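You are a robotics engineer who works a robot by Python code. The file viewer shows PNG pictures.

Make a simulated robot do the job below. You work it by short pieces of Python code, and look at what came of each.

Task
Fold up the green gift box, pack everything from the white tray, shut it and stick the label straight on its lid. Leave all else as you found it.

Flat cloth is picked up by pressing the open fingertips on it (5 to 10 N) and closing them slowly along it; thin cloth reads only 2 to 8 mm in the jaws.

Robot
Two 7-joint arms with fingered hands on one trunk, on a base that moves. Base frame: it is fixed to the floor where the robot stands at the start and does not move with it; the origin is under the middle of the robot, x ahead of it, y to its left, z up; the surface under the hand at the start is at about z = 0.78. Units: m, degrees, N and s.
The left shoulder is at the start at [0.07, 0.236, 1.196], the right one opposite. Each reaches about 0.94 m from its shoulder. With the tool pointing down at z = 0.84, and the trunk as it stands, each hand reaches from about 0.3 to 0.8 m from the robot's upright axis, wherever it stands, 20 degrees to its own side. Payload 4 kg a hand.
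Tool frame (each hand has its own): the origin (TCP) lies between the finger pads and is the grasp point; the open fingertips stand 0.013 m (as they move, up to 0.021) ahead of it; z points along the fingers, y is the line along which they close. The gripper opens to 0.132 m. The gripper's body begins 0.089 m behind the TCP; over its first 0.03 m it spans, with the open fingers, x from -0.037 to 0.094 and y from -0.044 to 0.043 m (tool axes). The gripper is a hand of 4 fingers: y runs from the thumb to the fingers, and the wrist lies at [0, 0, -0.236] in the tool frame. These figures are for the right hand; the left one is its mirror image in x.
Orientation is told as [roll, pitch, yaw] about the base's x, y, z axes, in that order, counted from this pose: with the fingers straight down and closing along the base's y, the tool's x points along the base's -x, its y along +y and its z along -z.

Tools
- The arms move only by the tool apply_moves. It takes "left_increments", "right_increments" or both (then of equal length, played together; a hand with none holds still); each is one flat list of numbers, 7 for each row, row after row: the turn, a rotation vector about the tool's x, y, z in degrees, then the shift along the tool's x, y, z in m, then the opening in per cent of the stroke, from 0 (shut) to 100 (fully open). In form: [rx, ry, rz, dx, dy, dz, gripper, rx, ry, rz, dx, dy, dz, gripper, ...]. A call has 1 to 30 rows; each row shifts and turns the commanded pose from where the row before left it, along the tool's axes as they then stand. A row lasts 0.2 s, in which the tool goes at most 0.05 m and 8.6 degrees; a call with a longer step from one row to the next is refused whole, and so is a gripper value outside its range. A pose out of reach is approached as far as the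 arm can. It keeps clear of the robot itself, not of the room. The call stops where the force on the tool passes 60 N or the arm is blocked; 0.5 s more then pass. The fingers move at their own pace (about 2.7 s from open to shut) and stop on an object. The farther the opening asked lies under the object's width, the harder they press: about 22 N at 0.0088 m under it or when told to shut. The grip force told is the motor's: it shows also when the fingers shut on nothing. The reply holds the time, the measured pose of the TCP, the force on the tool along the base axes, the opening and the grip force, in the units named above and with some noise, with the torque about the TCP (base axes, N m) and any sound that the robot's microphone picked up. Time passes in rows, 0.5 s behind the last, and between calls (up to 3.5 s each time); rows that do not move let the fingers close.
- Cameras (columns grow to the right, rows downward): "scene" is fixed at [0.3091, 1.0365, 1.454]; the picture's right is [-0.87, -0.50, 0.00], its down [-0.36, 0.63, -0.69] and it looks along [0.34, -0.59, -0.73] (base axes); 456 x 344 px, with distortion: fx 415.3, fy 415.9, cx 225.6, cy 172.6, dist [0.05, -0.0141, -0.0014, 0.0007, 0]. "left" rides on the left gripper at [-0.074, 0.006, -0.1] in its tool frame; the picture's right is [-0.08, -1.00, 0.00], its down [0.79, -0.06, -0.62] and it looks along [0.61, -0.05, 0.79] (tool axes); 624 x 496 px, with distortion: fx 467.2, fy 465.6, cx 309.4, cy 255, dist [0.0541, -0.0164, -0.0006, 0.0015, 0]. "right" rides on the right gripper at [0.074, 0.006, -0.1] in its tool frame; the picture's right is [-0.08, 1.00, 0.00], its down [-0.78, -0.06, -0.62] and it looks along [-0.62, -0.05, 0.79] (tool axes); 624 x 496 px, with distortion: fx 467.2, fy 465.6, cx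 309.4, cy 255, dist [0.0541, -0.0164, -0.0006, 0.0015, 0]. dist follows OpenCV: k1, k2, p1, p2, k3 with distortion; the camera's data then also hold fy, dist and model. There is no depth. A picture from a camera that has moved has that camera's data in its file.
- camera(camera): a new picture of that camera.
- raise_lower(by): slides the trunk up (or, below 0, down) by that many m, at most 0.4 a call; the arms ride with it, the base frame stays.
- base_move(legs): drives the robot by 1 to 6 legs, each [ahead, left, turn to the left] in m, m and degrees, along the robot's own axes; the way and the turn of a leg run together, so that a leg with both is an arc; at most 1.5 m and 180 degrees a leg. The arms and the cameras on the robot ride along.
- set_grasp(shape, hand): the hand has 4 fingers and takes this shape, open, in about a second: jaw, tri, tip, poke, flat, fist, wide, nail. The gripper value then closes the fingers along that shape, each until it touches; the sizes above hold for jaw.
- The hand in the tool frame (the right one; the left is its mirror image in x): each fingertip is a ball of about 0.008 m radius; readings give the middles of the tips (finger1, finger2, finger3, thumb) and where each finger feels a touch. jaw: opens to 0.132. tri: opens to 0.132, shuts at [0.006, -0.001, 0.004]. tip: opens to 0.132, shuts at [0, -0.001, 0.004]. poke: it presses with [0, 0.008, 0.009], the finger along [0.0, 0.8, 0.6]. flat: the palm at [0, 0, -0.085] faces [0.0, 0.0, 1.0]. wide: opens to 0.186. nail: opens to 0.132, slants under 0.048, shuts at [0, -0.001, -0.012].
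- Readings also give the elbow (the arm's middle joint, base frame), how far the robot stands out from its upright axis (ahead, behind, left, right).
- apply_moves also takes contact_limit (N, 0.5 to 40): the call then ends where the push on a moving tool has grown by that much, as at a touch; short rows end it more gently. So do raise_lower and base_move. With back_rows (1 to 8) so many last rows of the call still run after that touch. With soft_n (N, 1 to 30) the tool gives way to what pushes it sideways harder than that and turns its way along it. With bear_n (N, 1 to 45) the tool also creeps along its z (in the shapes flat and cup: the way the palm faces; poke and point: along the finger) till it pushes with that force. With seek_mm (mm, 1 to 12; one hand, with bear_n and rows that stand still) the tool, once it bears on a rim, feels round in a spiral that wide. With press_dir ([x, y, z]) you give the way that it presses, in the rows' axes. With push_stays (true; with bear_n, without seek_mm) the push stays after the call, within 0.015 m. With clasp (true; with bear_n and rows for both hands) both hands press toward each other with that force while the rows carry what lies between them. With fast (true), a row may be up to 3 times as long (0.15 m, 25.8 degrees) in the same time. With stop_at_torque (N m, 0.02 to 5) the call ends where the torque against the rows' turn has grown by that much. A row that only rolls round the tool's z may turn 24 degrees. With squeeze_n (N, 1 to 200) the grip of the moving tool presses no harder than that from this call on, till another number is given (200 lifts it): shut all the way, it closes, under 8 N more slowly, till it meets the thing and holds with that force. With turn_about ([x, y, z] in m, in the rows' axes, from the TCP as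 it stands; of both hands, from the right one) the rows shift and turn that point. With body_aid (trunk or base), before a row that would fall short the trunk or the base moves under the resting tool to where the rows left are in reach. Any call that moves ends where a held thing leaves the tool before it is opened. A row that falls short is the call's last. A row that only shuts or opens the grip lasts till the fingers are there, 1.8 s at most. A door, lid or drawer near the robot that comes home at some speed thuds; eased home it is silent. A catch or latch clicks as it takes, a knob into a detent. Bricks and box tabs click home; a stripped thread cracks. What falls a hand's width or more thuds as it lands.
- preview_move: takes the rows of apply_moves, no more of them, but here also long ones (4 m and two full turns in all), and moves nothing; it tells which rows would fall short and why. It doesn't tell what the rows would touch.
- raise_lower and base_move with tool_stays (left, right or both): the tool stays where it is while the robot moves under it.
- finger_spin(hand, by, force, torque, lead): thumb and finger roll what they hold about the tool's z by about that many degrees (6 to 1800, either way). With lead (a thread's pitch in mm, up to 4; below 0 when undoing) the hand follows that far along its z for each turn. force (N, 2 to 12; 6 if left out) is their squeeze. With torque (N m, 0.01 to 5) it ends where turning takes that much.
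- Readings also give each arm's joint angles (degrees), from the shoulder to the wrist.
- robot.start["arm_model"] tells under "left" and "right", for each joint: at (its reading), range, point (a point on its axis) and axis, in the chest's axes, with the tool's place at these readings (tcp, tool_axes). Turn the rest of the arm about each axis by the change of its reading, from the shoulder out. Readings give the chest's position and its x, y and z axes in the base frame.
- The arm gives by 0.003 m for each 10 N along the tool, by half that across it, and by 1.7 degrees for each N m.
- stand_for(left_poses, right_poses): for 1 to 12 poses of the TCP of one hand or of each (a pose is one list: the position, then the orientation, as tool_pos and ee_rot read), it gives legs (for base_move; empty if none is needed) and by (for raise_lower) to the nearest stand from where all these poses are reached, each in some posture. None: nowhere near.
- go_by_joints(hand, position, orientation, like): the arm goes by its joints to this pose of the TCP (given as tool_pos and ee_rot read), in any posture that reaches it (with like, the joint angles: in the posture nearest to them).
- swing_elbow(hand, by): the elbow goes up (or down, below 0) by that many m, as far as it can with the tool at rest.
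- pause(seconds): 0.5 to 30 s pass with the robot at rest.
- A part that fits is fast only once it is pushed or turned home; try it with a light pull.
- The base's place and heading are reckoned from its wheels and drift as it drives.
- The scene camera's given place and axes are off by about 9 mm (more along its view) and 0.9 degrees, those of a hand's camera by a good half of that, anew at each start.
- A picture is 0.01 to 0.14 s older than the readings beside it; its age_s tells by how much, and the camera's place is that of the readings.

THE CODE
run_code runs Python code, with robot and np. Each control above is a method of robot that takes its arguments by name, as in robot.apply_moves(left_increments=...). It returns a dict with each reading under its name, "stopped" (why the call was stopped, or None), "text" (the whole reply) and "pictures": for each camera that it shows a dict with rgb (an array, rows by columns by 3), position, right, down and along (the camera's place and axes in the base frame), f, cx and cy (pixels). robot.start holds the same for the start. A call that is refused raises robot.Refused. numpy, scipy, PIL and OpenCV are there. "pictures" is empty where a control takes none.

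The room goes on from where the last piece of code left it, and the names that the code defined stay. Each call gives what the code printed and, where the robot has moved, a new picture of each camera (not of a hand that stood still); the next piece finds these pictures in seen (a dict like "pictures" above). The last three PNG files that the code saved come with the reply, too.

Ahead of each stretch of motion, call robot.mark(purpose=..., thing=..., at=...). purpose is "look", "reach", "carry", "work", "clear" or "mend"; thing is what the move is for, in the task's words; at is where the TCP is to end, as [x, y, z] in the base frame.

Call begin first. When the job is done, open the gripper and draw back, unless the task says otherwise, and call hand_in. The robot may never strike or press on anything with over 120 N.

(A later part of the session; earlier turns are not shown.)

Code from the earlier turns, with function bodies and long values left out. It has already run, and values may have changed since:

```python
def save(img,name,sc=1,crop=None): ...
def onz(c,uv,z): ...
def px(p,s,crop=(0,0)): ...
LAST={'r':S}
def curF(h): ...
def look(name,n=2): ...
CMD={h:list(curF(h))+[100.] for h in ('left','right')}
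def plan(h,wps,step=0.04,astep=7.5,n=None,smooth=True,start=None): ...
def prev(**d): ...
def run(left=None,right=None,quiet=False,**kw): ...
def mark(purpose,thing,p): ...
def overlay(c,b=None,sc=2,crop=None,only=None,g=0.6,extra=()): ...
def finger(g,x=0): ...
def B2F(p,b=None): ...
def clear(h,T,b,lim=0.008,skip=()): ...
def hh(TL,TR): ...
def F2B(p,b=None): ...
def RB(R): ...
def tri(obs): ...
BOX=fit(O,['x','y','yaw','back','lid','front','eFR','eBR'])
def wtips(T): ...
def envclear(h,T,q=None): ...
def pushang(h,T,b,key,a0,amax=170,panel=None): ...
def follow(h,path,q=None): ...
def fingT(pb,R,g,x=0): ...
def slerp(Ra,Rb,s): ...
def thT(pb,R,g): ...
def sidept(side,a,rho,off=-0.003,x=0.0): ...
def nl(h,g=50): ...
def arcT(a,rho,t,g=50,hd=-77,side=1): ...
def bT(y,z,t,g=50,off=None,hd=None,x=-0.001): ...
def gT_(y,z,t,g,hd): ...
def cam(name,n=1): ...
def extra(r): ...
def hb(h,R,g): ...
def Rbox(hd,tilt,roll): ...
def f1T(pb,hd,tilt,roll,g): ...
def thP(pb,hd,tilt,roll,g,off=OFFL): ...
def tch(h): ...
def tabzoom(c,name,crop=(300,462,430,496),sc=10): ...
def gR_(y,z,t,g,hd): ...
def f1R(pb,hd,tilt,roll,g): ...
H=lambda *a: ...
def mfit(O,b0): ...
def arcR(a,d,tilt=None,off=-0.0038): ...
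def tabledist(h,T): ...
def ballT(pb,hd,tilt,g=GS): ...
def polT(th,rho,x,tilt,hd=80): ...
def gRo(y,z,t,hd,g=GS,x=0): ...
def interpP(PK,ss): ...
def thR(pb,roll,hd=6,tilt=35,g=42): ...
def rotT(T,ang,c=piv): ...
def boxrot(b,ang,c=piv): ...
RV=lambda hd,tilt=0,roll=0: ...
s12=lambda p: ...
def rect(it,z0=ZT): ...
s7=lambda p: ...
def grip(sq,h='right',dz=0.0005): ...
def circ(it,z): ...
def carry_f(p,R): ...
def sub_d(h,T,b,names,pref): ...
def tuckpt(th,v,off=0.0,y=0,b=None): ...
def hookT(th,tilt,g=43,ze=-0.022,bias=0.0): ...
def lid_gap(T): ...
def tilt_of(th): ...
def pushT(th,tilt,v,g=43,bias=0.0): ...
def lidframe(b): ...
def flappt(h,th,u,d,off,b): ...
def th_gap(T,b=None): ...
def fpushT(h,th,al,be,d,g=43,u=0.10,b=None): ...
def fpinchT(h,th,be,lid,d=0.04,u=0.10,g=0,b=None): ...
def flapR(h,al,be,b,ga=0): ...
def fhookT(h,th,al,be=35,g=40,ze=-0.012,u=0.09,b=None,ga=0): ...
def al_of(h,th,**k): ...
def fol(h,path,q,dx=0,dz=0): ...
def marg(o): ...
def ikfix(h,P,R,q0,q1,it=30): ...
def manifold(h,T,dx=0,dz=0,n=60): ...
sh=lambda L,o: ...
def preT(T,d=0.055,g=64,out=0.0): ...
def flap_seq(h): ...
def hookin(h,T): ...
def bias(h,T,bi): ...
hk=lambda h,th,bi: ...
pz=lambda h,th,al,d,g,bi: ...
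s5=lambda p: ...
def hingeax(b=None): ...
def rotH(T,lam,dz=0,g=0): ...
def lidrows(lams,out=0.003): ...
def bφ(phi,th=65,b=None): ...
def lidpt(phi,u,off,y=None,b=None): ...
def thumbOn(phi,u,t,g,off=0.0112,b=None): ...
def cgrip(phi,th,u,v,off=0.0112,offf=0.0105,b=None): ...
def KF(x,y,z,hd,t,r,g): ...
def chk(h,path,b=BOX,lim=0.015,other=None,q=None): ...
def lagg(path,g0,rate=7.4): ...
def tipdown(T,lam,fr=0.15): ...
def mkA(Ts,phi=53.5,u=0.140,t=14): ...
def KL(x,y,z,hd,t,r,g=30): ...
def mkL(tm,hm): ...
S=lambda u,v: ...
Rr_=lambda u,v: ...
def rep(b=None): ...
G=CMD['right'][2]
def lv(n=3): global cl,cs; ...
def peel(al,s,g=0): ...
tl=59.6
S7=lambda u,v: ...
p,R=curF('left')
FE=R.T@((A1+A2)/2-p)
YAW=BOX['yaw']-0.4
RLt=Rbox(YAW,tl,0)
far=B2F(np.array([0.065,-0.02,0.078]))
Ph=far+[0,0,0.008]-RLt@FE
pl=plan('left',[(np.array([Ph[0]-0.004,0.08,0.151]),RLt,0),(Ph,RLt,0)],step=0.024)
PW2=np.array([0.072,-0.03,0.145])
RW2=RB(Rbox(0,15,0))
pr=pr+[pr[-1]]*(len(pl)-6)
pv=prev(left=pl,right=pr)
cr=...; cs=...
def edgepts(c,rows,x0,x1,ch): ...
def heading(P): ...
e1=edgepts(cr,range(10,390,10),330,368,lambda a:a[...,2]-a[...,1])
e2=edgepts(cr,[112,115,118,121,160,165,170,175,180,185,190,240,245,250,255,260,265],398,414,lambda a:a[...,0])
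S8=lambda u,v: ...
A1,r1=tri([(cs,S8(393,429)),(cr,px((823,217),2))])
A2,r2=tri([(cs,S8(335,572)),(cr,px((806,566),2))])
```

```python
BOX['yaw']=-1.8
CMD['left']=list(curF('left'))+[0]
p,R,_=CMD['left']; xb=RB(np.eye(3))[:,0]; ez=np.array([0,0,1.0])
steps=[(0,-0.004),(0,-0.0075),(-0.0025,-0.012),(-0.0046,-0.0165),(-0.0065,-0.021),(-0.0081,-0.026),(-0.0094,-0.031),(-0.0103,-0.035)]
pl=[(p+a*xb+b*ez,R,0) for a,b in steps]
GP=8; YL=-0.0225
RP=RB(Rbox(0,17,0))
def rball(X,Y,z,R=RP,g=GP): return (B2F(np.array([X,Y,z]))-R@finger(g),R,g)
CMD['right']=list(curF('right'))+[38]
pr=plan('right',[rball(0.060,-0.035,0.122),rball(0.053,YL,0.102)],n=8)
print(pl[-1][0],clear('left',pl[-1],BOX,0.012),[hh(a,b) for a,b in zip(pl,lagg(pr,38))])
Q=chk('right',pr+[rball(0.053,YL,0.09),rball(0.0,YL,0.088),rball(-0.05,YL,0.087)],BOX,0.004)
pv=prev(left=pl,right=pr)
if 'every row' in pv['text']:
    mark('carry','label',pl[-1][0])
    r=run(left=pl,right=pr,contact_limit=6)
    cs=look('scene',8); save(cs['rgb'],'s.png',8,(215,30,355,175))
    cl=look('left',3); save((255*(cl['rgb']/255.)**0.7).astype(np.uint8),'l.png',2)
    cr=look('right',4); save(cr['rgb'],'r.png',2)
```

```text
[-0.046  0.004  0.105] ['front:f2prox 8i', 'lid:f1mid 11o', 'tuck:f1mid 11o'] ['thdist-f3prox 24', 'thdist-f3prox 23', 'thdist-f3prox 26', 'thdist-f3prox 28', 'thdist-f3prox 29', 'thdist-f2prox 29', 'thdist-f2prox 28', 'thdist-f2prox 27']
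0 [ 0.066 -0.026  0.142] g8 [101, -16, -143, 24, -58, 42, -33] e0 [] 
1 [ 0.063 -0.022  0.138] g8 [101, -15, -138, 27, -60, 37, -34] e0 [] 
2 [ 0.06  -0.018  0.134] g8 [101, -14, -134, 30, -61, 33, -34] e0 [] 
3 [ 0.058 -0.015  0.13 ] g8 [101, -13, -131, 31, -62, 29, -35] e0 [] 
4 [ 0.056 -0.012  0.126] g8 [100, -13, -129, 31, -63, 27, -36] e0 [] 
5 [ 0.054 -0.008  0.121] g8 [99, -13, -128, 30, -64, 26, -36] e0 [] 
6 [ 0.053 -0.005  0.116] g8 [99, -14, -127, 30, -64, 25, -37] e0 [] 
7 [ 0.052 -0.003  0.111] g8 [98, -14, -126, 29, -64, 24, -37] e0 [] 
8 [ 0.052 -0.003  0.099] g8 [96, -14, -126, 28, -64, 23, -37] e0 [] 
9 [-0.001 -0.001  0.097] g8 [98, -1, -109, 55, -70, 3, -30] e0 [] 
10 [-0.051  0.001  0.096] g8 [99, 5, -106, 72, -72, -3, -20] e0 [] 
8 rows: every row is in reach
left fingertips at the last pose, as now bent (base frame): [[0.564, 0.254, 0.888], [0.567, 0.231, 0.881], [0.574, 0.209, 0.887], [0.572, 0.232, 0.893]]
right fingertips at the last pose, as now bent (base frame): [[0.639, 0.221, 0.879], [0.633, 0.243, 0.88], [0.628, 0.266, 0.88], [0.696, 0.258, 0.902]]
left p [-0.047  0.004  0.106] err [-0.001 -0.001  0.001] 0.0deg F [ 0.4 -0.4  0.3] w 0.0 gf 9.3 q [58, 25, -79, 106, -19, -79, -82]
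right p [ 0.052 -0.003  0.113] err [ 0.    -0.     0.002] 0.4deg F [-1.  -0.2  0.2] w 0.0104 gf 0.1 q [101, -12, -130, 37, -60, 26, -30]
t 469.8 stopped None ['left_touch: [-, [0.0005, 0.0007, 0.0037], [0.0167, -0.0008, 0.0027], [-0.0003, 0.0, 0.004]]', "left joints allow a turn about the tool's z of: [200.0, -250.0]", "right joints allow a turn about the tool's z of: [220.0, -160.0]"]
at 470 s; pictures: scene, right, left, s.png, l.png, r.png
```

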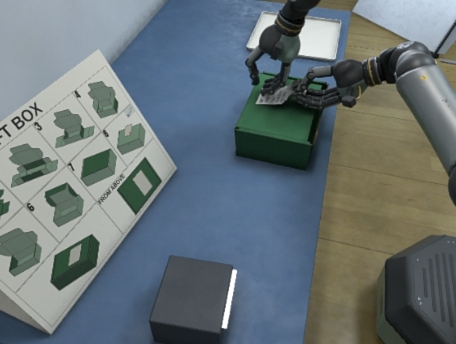

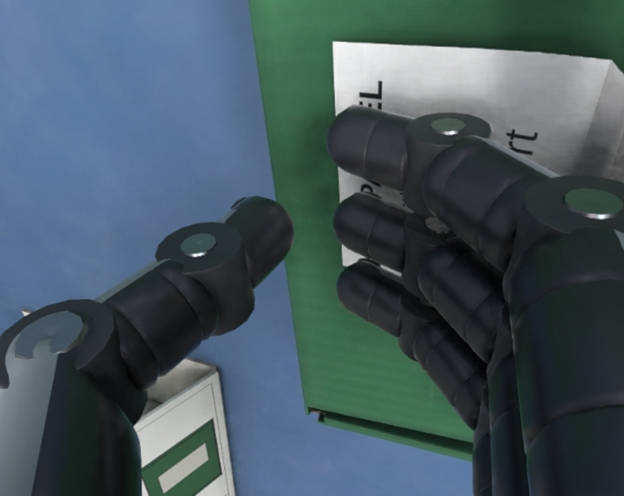

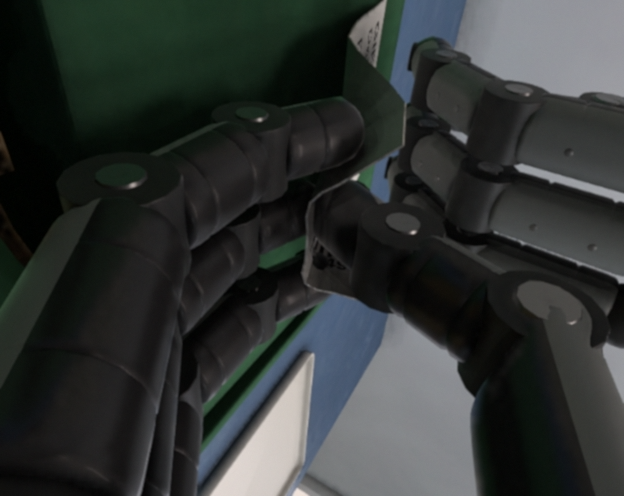

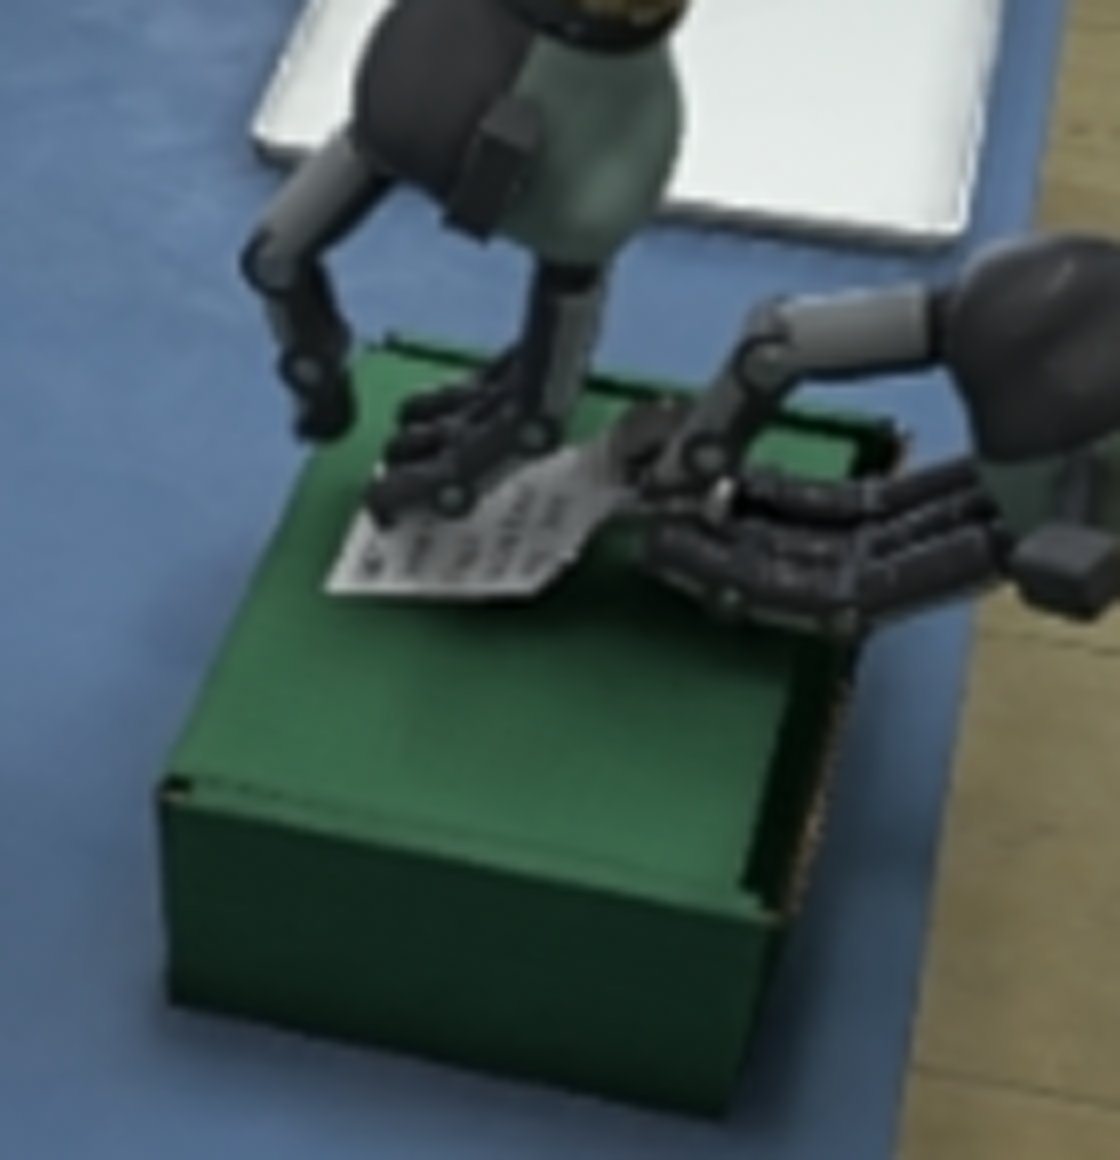

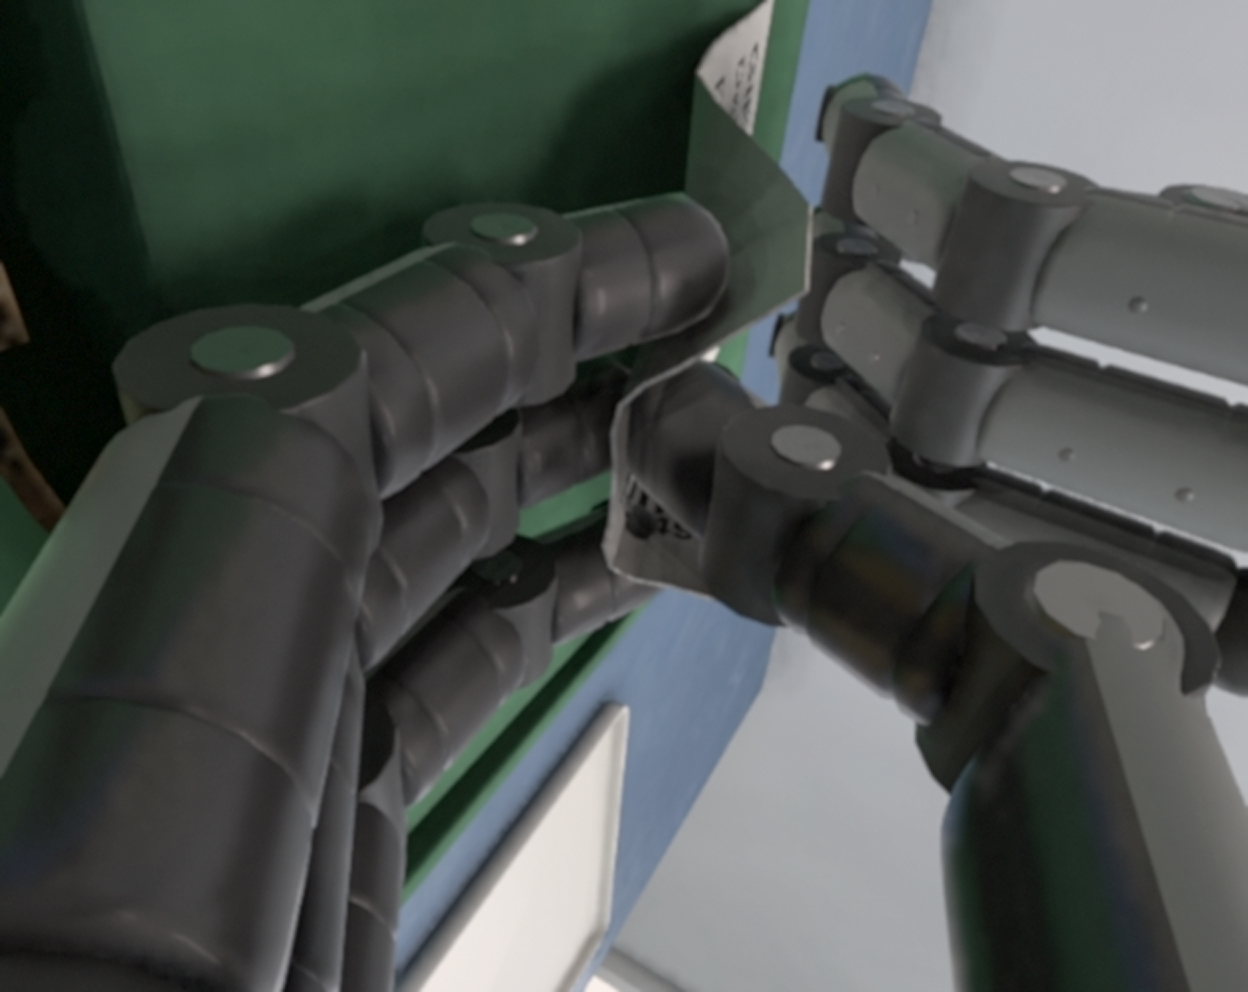

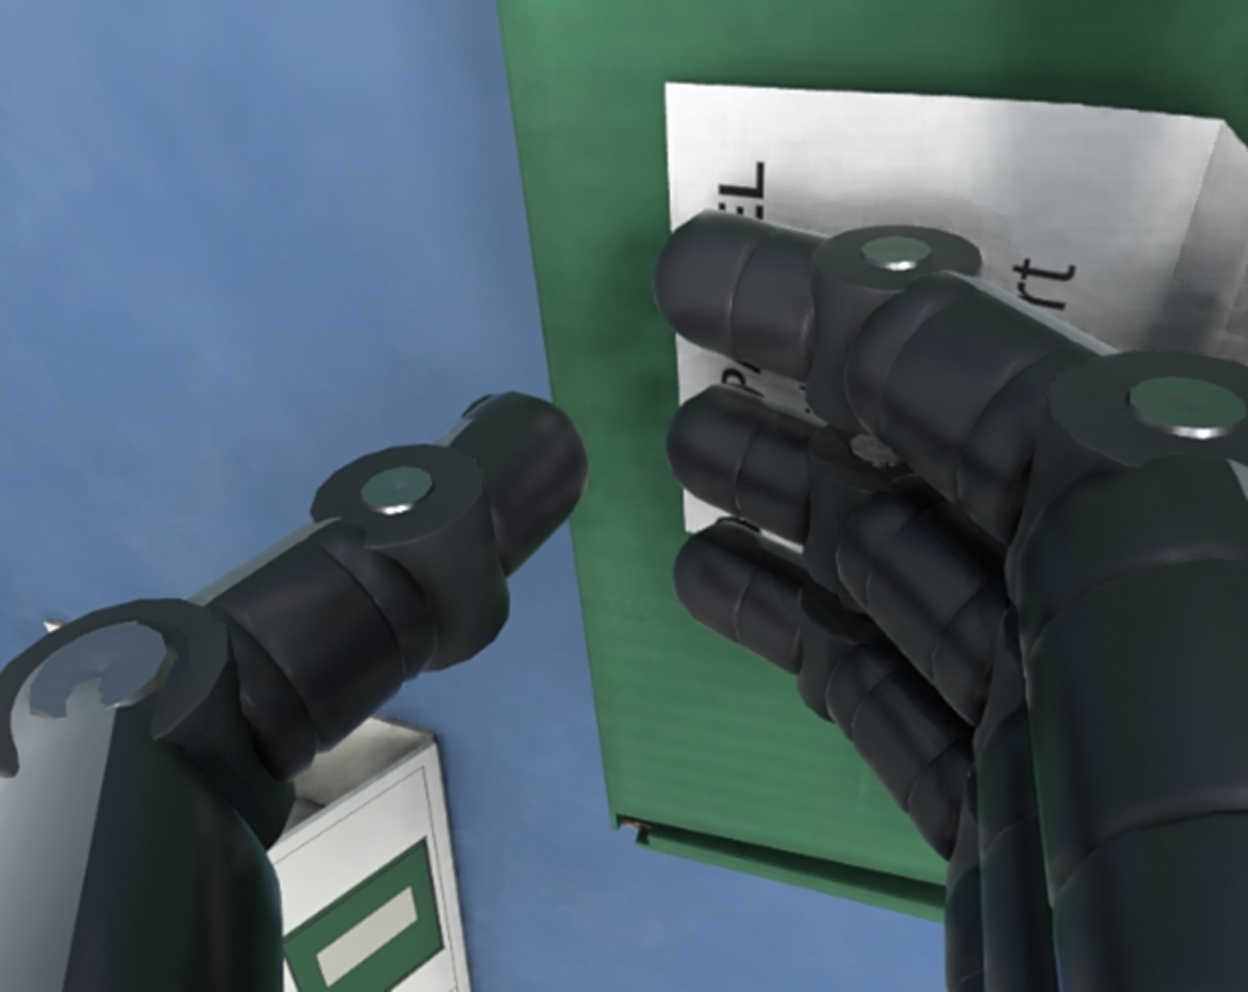

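```python
def edgepts2(c,P0,P1,n,hw,ch):
    im=c['rgb'].astype(float); out=[]
    for s in np.linspace(0,1,n):
        u,v=np.array(P0)*(1-s)+np.array(P1)*s; v=int(round(v)); x0=int(u-hw)
        f=ch(im[v,x0:x0+2*hw+1]); g=np.abs(np.diff(f)); i=g.argmax()
        if 0<i<len(g)-1:
            w=g[i-1:i+2]; out.append((x0+i+0.5+(w[2]-w[0])/w.sum(),v))
    return np.array(out)
e1=edgepts2(cr,(250,5),(274,185),30,6,lambda a:a[...,2]-a[...,1]); e1=np.r_[e1,edgepts2(cr,(288,280),(305,405),20,6,lambda a:a[...,2]-a[...,1])]
print('hinge',heading(onz(cr,e1,0.0765)))
e2=np.r_[edgepts2(cr,(333,45),(335,108),12,4,lambda a:a[...,0]),edgepts2(cr,(338,172),(339,200),6,4,lambda a:a[...,0]),edgepts2(cr,(342,248),(342.5,262),5,4,lambda a:a[...,0])]
print('label',heading(onz(cr,e2,0.0785)))
A1,r1=tri([(cs,S8(324,595)),(cr,px((685,531),2))]); print(F2B(A1).round(4),r1, F2B(onz(cr,px((666,82),2)[None],0.0785)[0]).round(4))
```

```text
hinge (np.float64(-1.8290765309854329), np.float64(0.07821308445281534), np.float64(8.248068412886445e-05))
label (np.float64(-1.5400888502407215), np.float64(0.054684274580676775), np.float64(4.783118817965271e-05))
[0.068 0.016 0.075] [0.2, 1.0] [ 0.067 -0.062  0.079]
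at 470 s; pictures: none, as the robot has not moved
```

```python
CMD['right']=list(curF('right'))+[GP]
pr=[rball(0.054,YL,z) for z in (0.099,0.095,0.092,0.0895,0.0875,0.086,0.0845)]
mark('work','label',pr[3][0])
r=run(right=pr,contact_limit=5)
print(tch('right'), r['right_fingertips'])
cr=look('right',3); save(cr['rgb'],'r.png',2)
cl=look('left',3); save((255*(cl['rgb']/255.)**0.7).astype(np.uint8),'l.png',2)
```

```text
left p [-0.047  0.004  0.106] err [-0.001 -0.001  0.001] 0.0deg F [ 0.6 -0.4 -0.7] w 0.0 gf 10.5 q [58, 25, -79, 106, -19, -79, -82]
right p [ 0.052 -0.003  0.093] err [-0.    -0.    -0.001] 0.1deg F [-0.3 -0.   2.9] w 0.0108 gf 0.0 q [99, -13, -131, 36, -59, 25, -30]
t 471.7 stopped None ['left_touch: [-, [0.0, 0.0003, 0.0051], [0.0161, -0.0006, 0.0042], [-0.0005, 0.0001, 0.0039]]', 'right_touch: [[0.0248, 0.0117, 0.0145], [0.0007, 0.0106, 0.0142], [-0.0218, 0.011, 0.0135], -]', "right joints allow a turn about the tool's z of: [220.0, -150.0]"]
[[0.0581, -0.0476, 0.0754], [0.0591, -0.0235, 0.076], [0.0585, -0.001, 0.0766], None] [[0.0229, 0.0126, 0.0051], [-0.0003, 0.0118, 0.0051], [-0.0236, 0.0115, 0.0052], [0.0001, -0.0141, 0.0033]]
at 472 s; pictures: scene, right, r.png, l.png
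```

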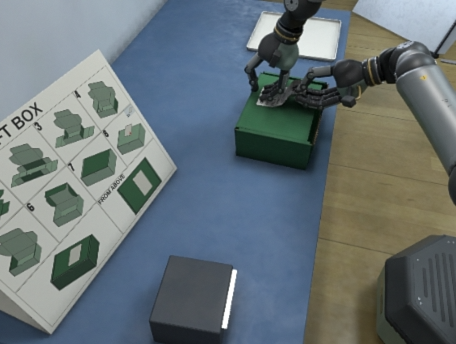

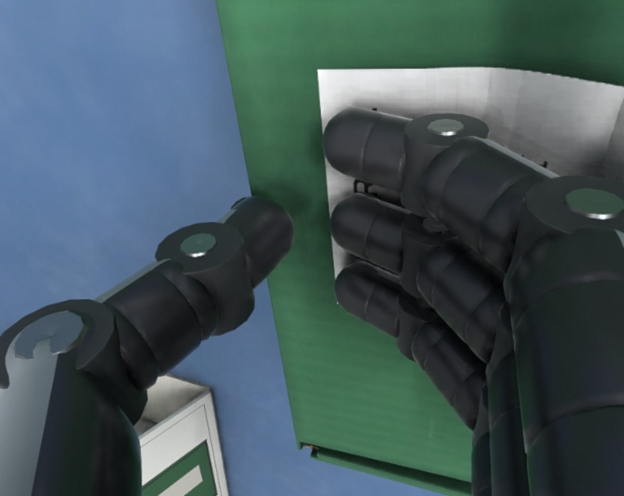

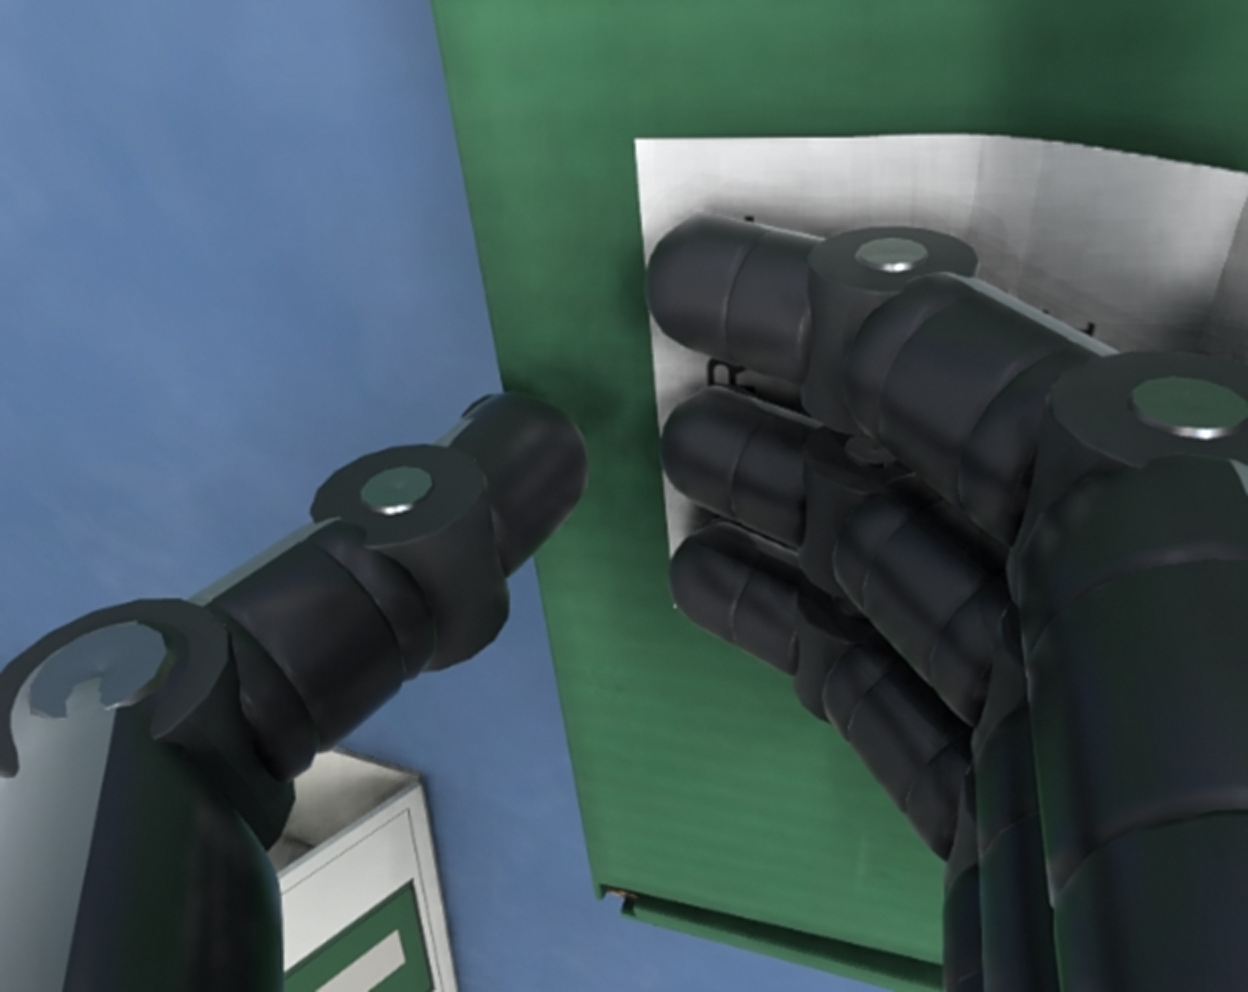

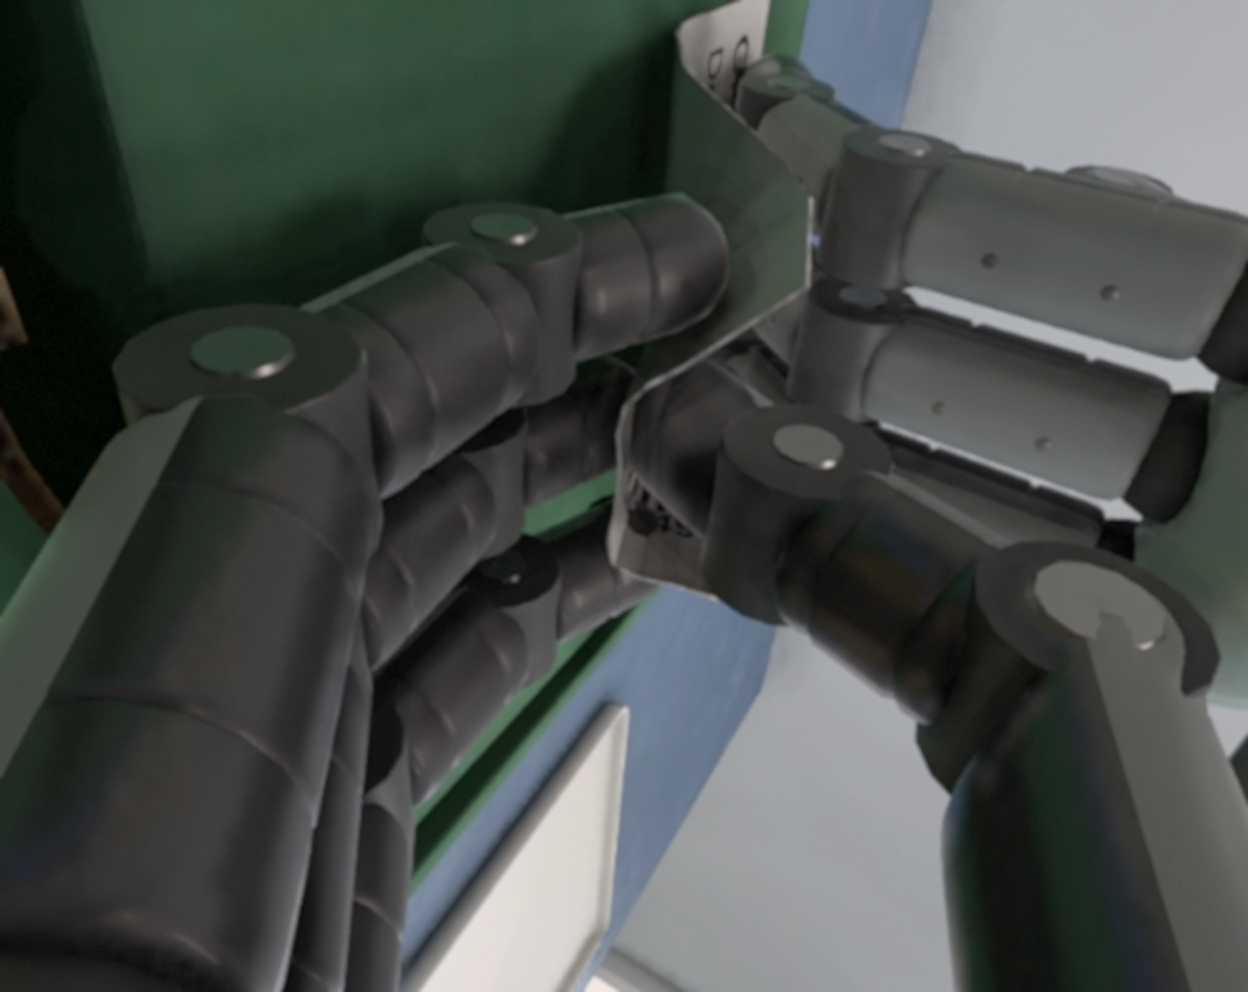

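```python
p,R,g=CMD['right']
dn=(R.T@np.array([0,0,-1.0])).tolist()
mark('work','label',p+[0,0,-0.002])
r=run(right=[(p,R,g)]*4,bear_n=8,press_dir=dn,push_stays=True)
print(tch('right'), r['right_fingertips'])
p,R,_=CMD['left']
zt=R[:,2]
pl=[(p+[0,0,0.001],R,6),(p+[0,0,0.002],R,12),(p-0.005*zt+[0,0,0.002],R,16),(p-0.015*zt+[0,0,0.001],R,16),(p-0.028*zt+[0,0,-0.001],R,16),(p-0.042*zt+[0,0,-0.003],R,16)]
for T in pl: print(T[0],clear('left',T,BOX,0.012))
```

```text
left p [-0.047  0.004  0.106] err [-0.001 -0.001  0.001] 0.0deg F [ 1.8 -0.2 -1.4] w 0.0 gf 10.1 q [58, 25, -79, 106, -19, -79, -82]
right p [ 0.053 -0.003  0.093] err [0. 0. 0.] 0.0deg F [-2.1  1.7  8.8] w 0.0109 gf 0.1 q [99, -13, -131, 35, -59, 26, -30]
t 473.0 stopped None ['left_mean force: [1.65, 0.25, -0.96]', 'left_touch: [-, [0.0, -0.0003, 0.0041], [0.0167, -0.002, 0.0026], [0.0003, -0.0014, 0.0042]]', 'right_mean force: [-1.53, -0.14, 7.03]', 'right_touch: [[0.0228, 0.0104, 0.0141], [-0.0001, 0.0109, 0.0149], [-0.0235, 0.011, 0.0141], -]', "right joints allow a turn about the tool's z of: [220.0, -150.0]"]
[[0.0594, -0.0456, 0.0761], [0.0593, -0.0227, 0.0753], [0.0591, 0.0007, 0.0761], None] [[0.0225, 0.0126, 0.0054], [-0.0001, 0.0124, 0.0048], [-0.0238, 0.0128, 0.0044], [0.0001, -0.0141, 0.0033]]
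[-0.046  0.004  0.106] ['front:f2prox 7i', 'lid:f1mid 9o', 'tuck:f1mid 9o']
[-0.046  0.004  0.107] ['front:f2mid 6i', 'lid:f1mid 7o', 'tuck:f1mid 8o']
[-0.05   0.004  0.11 ] ['front:f2mid 7i', 'lid:f1mid 7o', 'tuck:f1mid 8o']
[-0.059  0.005  0.114] ['front:f2mid 10i', 'lid:f1mid 12o', 'tuck:f1mid 12o']
[-0.07   0.005  0.119] []
[-0.082  0.006  0.124] []
at 473 s; pictures: scene
```

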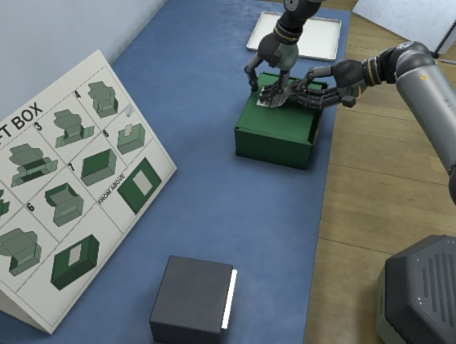

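```python
pl=pl+[(p+np.array([-0.055,0.012,0.022]),R,16)]
pv=prev(left=pl)
mark('clear','label',pl[-1][0])
r=run(left=pl,squeeze_n=200)
cs=look('scene',8); save(cs['rgb'],'s.png',8,(215,30,355,175))
cl=look('left',3); save((255*(cl['rgb']/255.)**0.7).astype(np.uint8),'l.png',2)
cr=look('right',4); save(cr['rgb'],'r.png',2)
```

```text
7 rows: every row is in reach
left fingertips at the last pose, as now bent (base frame): [[0.508, 0.251, 0.911], [0.512, 0.229, 0.904], [0.519, 0.206, 0.91], [0.516, 0.229, 0.916]]
left p [-0.102  0.016  0.127] err [-0.001 -0.    -0.   ] 0.0deg F [-0.8 -0.3  0.6] w 0.021 gf 0.1 q [52, 28, -73, 118, -23, -87, -84]
right p [ 0.051 -0.003  0.093] err [-0.002 -0.     0.001] 0.2deg F [-3.  -0.5  7.7] w 0.0109 gf 0.0 q [99, -13, -131, 35, -59, 26, -30]
t 475.6 stopped None ['left_touch: [-, [-0.0003, 0.0103, 0.0056], -, -]', 'right_touch: [[0.0228, 0.0114, 0.0132], [-0.0001, 0.0115, 0.0133], [-0.0221, 0.0117, 0.0144], -]', "left joints allow a turn about the tool's z of: [130.0, -330.0]"]
at 476 s; pictures: scene, left, s.png, l.png, r.png
```

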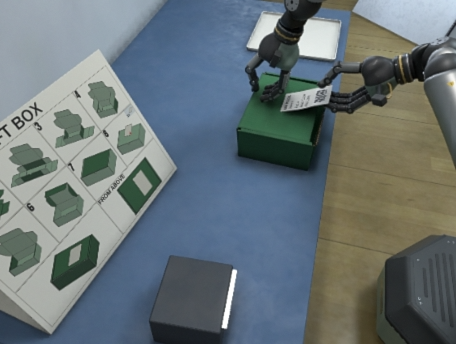

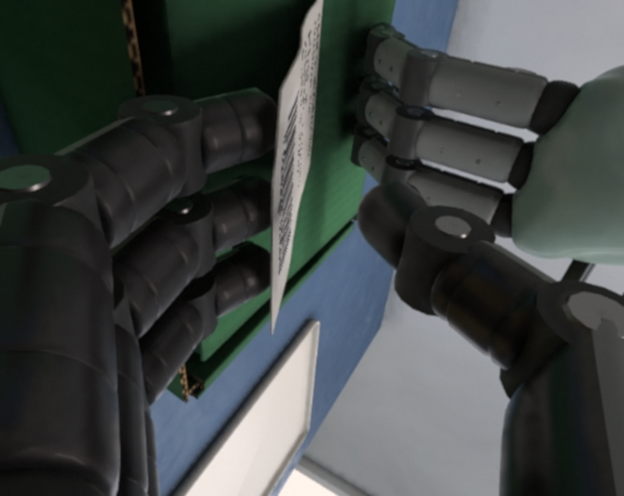

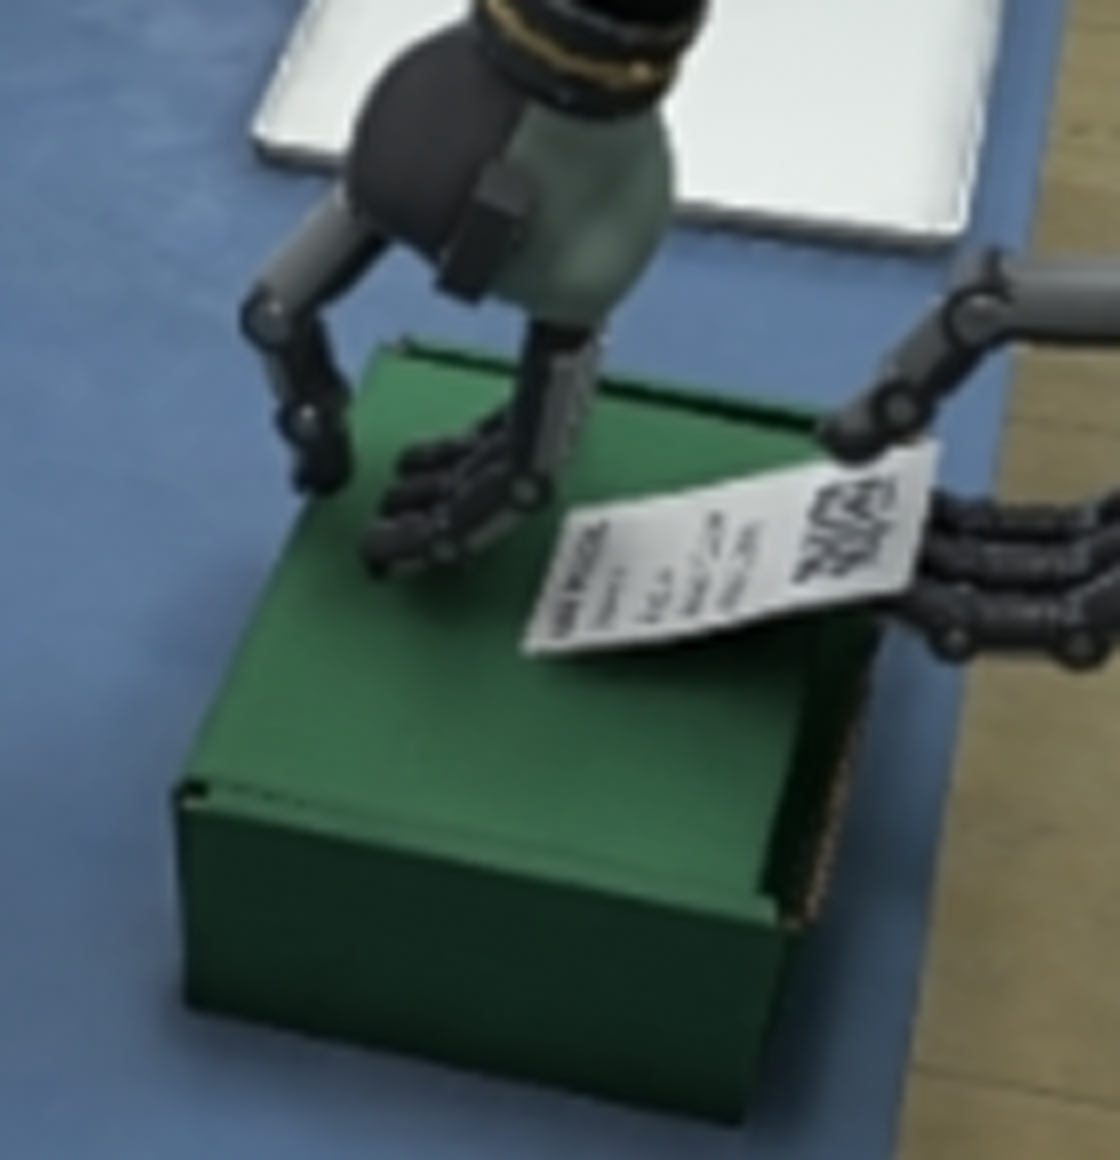

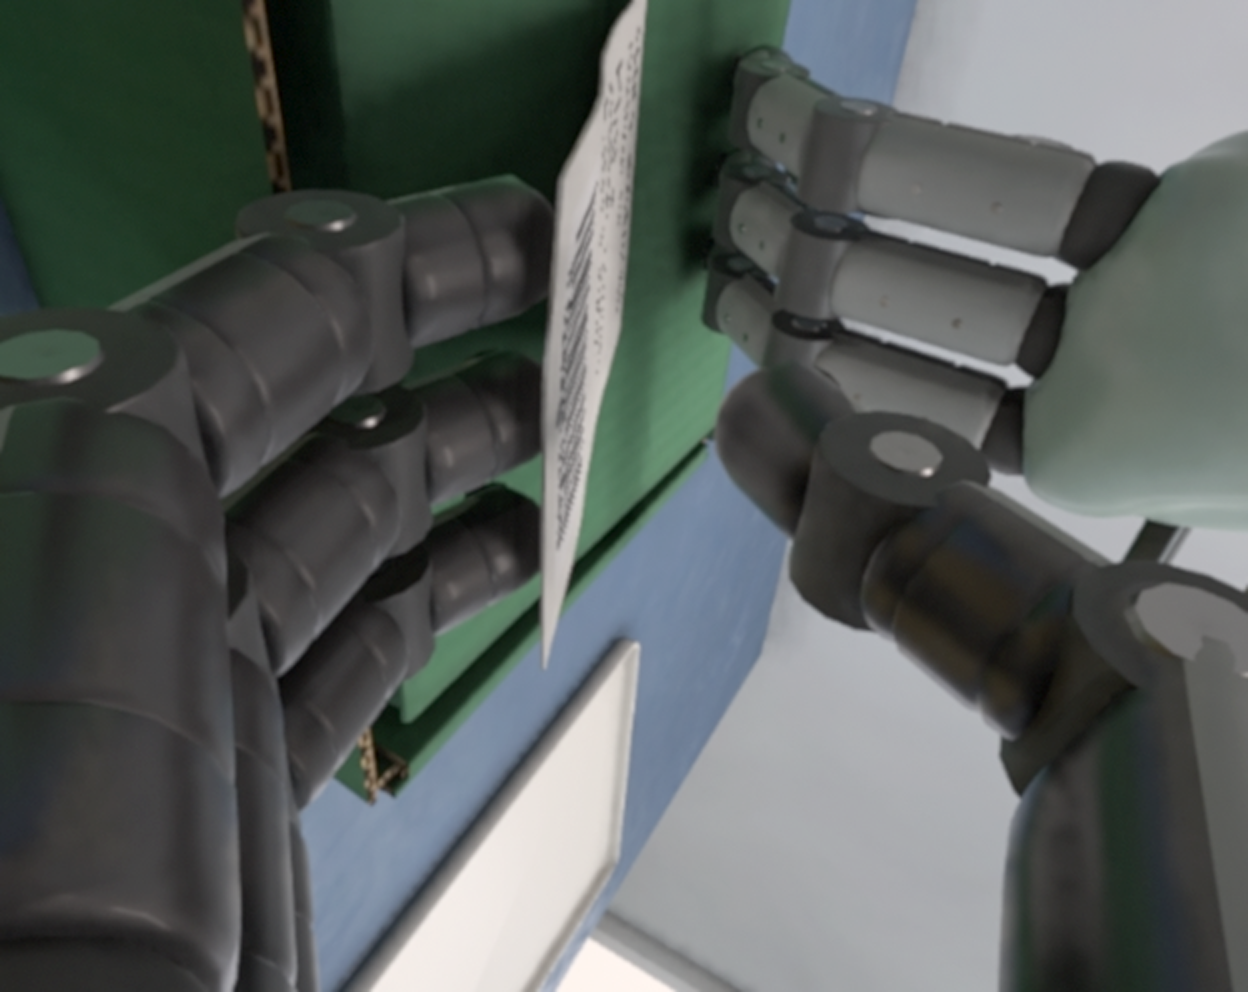

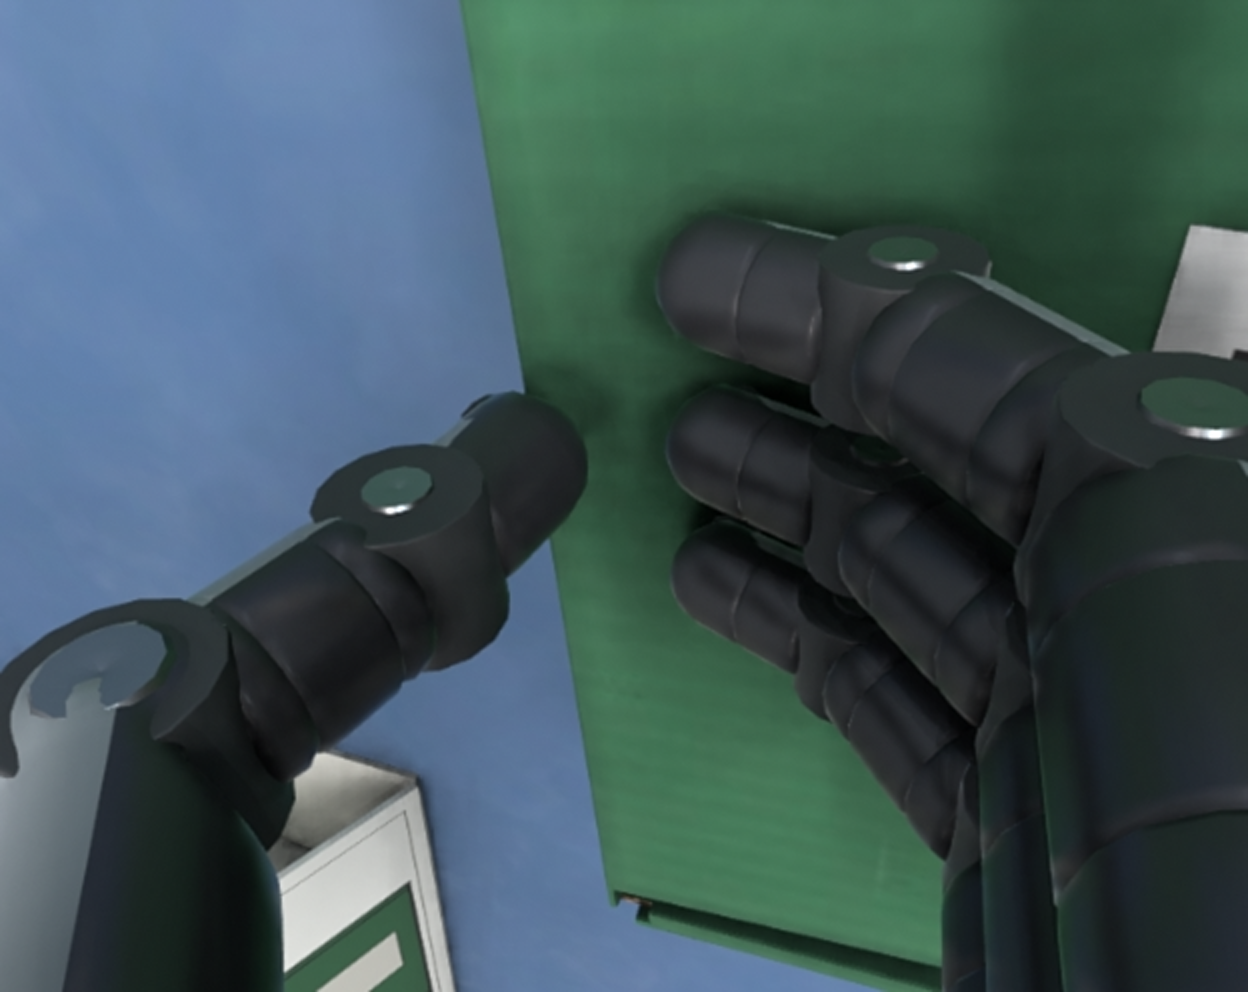

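```python
print(LAST['r']['left_fingertips'], LAST['r']['left_touch'])
p,R=curF('left')
C={}
C['farR']=tri([(cs,S8(568,509)),(cr,px((1191,226),2))])
C['farR2']=tri([(cs,S8(568,509)),(cl,px((620,325),2))])
C['farL']=tri([(cs,S8(522,654)),(cl,px((646,-12),2))])
C['nearR']=tri([(cs,S8(941,441)),(cl,px((544,668),2))])
C['nearL']=tri([(cs,S8(913,590)),(cl,px((558,180),2))])
for k,(P,e) in C.items(): print(k,F2B(P).round(4),e,'tool',(R.T@(P-p)).round(4))
print('farL on lid',F2B(onz(cs,S8(522,654)[None],0.0765)[0]).round(4),'farR',F2B(onz(cs,S8(568,509)[None],0.0765)[0]).round(4))
e1=edgepts2(cr,(231,5),(261,185),30,6,lambda a:a[...,2]-a[...,1]); e1=np.r_[e1,edgepts2(cr,(278,280),(305,445),20,6,lambda a:a[...,2]-a[...,1])]
print('hinge',heading(onz(cr,e1,0.0765)))
print(F2B(onz(cr,px((611,905),2)[None],0.0765)[0]))
```

```text
[[-0.0234, 0.0178, 0.0047], [-0.0006, 0.0185, 0.0061], [0.0229, 0.0183, 0.0059], [0.0003, -0.0202, 0.0021]] [None, [-0.0003, 0.0103, 0.0056], None, None]
farR [ 0.005 -0.05   0.075] [0.1, 1.7] tool [ 0.041 -0.004  0.109]
farR2 [ 0.005 -0.046  0.078] [0.2, 0.9] tool [ 0.036 -0.006  0.107]
farL [0.004 0.027 0.077] [0.4, 2.7] tool [-0.037 -0.004  0.107]
nearR [-0.1   -0.042  0.127] [0.1, 0.8] tool [ 0.034  0.006 -0.008]
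nearL [-0.101  0.031  0.126] [0.8, 8.7] tool [-0.039  0.007 -0.009]
farL on lid [0.004 0.029 0.076] farR [ 0.006 -0.049  0.076]
hinge (np.float64(-1.67703015810275), np.float64(0.07327500160840157), np.float64(8.687196703544084e-05))
[0.085 0.12  0.076]
at 476 s; pictures: none, as the robot has not moved
```

```python
BOX['x']-=0.005; BOX['yaw']=-1.75
CMD['left']=list(curF('left'))+[16]; CMD['right']=list(curF('right'))+[GP]
p,R,_=CMD['left']
RLt=Rbox(BOX['yaw']-0.4,tl,0)
FE2=np.array([0.001,0.013,0.106]); far=B2F(np.array([0.065,-0.021,0.0765]))
Ph=far+[0,0,0.007]-RLt@FE2; print(Ph,p)
pl=[(p,R,16)]*2+plan('left',[(p+[0.004,-0.001,0.016],R,16),(p+[0.018,-0.004,0.025],RLt,16),(Ph+[-0.015,0,0.002],RLt,16),(Ph,RLt,16)],n=9)
pR,RR,_=CMD['right']
PW3=np.array([0.069,-0.012,0.132]); RW3=RB(Rbox(0,17,0))
pr=plan('right',[(pR+[0.001,0,0.012],RR,GP),(PW3,RW3,GP)],n=5); pr=pr+[pr[-1]]*(len(pl)-len(pr))
print([hh(a,b) for a,b in zip(pl,pr)][-4:]); Q=chk('right',pr[:5],BOX,0.004)
pv=prev(left=pl,right=pr)
```

```text
[-0.037  0.003  0.148] [-0.102  0.016  0.127]
['thtip-f3prox 49', 'thtip-f2prox 41', 'thtip-f3prox 32', 'thtip-f3prox 24']
0 [ 0.051 -0.003  0.103] g8 [98, -14, -130, 32, -61, 26, -33] e0 [] 
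1 [ 0.053 -0.003  0.111] g8 [99, -14, -130, 30, -62, 27, -35] e0 [] 
2 [ 0.057 -0.005  0.118] g8 [99, -15, -131, 27, -62, 29, -36] e0 [] 
3 [ 0.062 -0.008  0.126] g8 [99, -17, -135, 25, -61, 33, -35] e0 [] 
4 [ 0.069 -0.012  0.132] g8 [99, -17, -142, 24, -57, 39, -32] e0 [] 
11 rows: every row is in reach
left fingertips at the last pose, as now bent (base frame): [[0.566, 0.254, 0.914], [0.572, 0.231, 0.913], [0.577, 0.209, 0.913], [0.588, 0.235, 0.947]]
right fingertips at the last pose, as now bent (base frame): [[0.678, 0.222, 0.902], [0.672, 0.244, 0.902], [0.667, 0.266, 0.902], [0.697, 0.25, 0.912]]
at 476 s; pictures: scene
```

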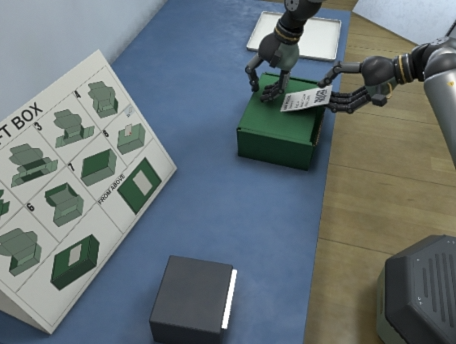

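```python
mark('mend','label',pl[-1][0])
k=6; print(pl[k-1][0])
r=run(left=pl[:k],right=pr[:k])
def v3():
    global cs,cl,cr
    cs=look('scene',8); save(cs['rgb'],'s.png',8,(215,30,355,175))
    cl=look('left',3); save((255*(cl['rgb']/255.)**0.7).astype(np.uint8),'l.png',2)
    cr=look('right',4); save(cr['rgb'],'r.png',2)
v3()
```

```text
[-0.082  0.011  0.152]
left p [-0.079  0.011  0.153] err [ 0.002 -0.001  0.001] 0.2deg F [-1.   0.8  0.1] w 0.0211 gf 0.0 q [49, 24, -64, 116, -24, -87, -90]
right p [ 0.071 -0.011  0.129] err [ 0.002  0.001 -0.003] 0.2deg F [-0.1  0.7  0.9] w 0.0108 gf 0.0 q [99, -17, -139, 25, -58, 37, -32]
t 477.9 stopped None ['left_touch: [-, [0.0002, 0.0108, 0.0053], -, -]', "left joints allow a turn about the tool's z of: [130.0, -340.0]", "right joints allow a turn about the tool's z of: [210.0, -150.0]"]
at 478 s; pictures: scene, right, left, s.png, l.png, r.png
```

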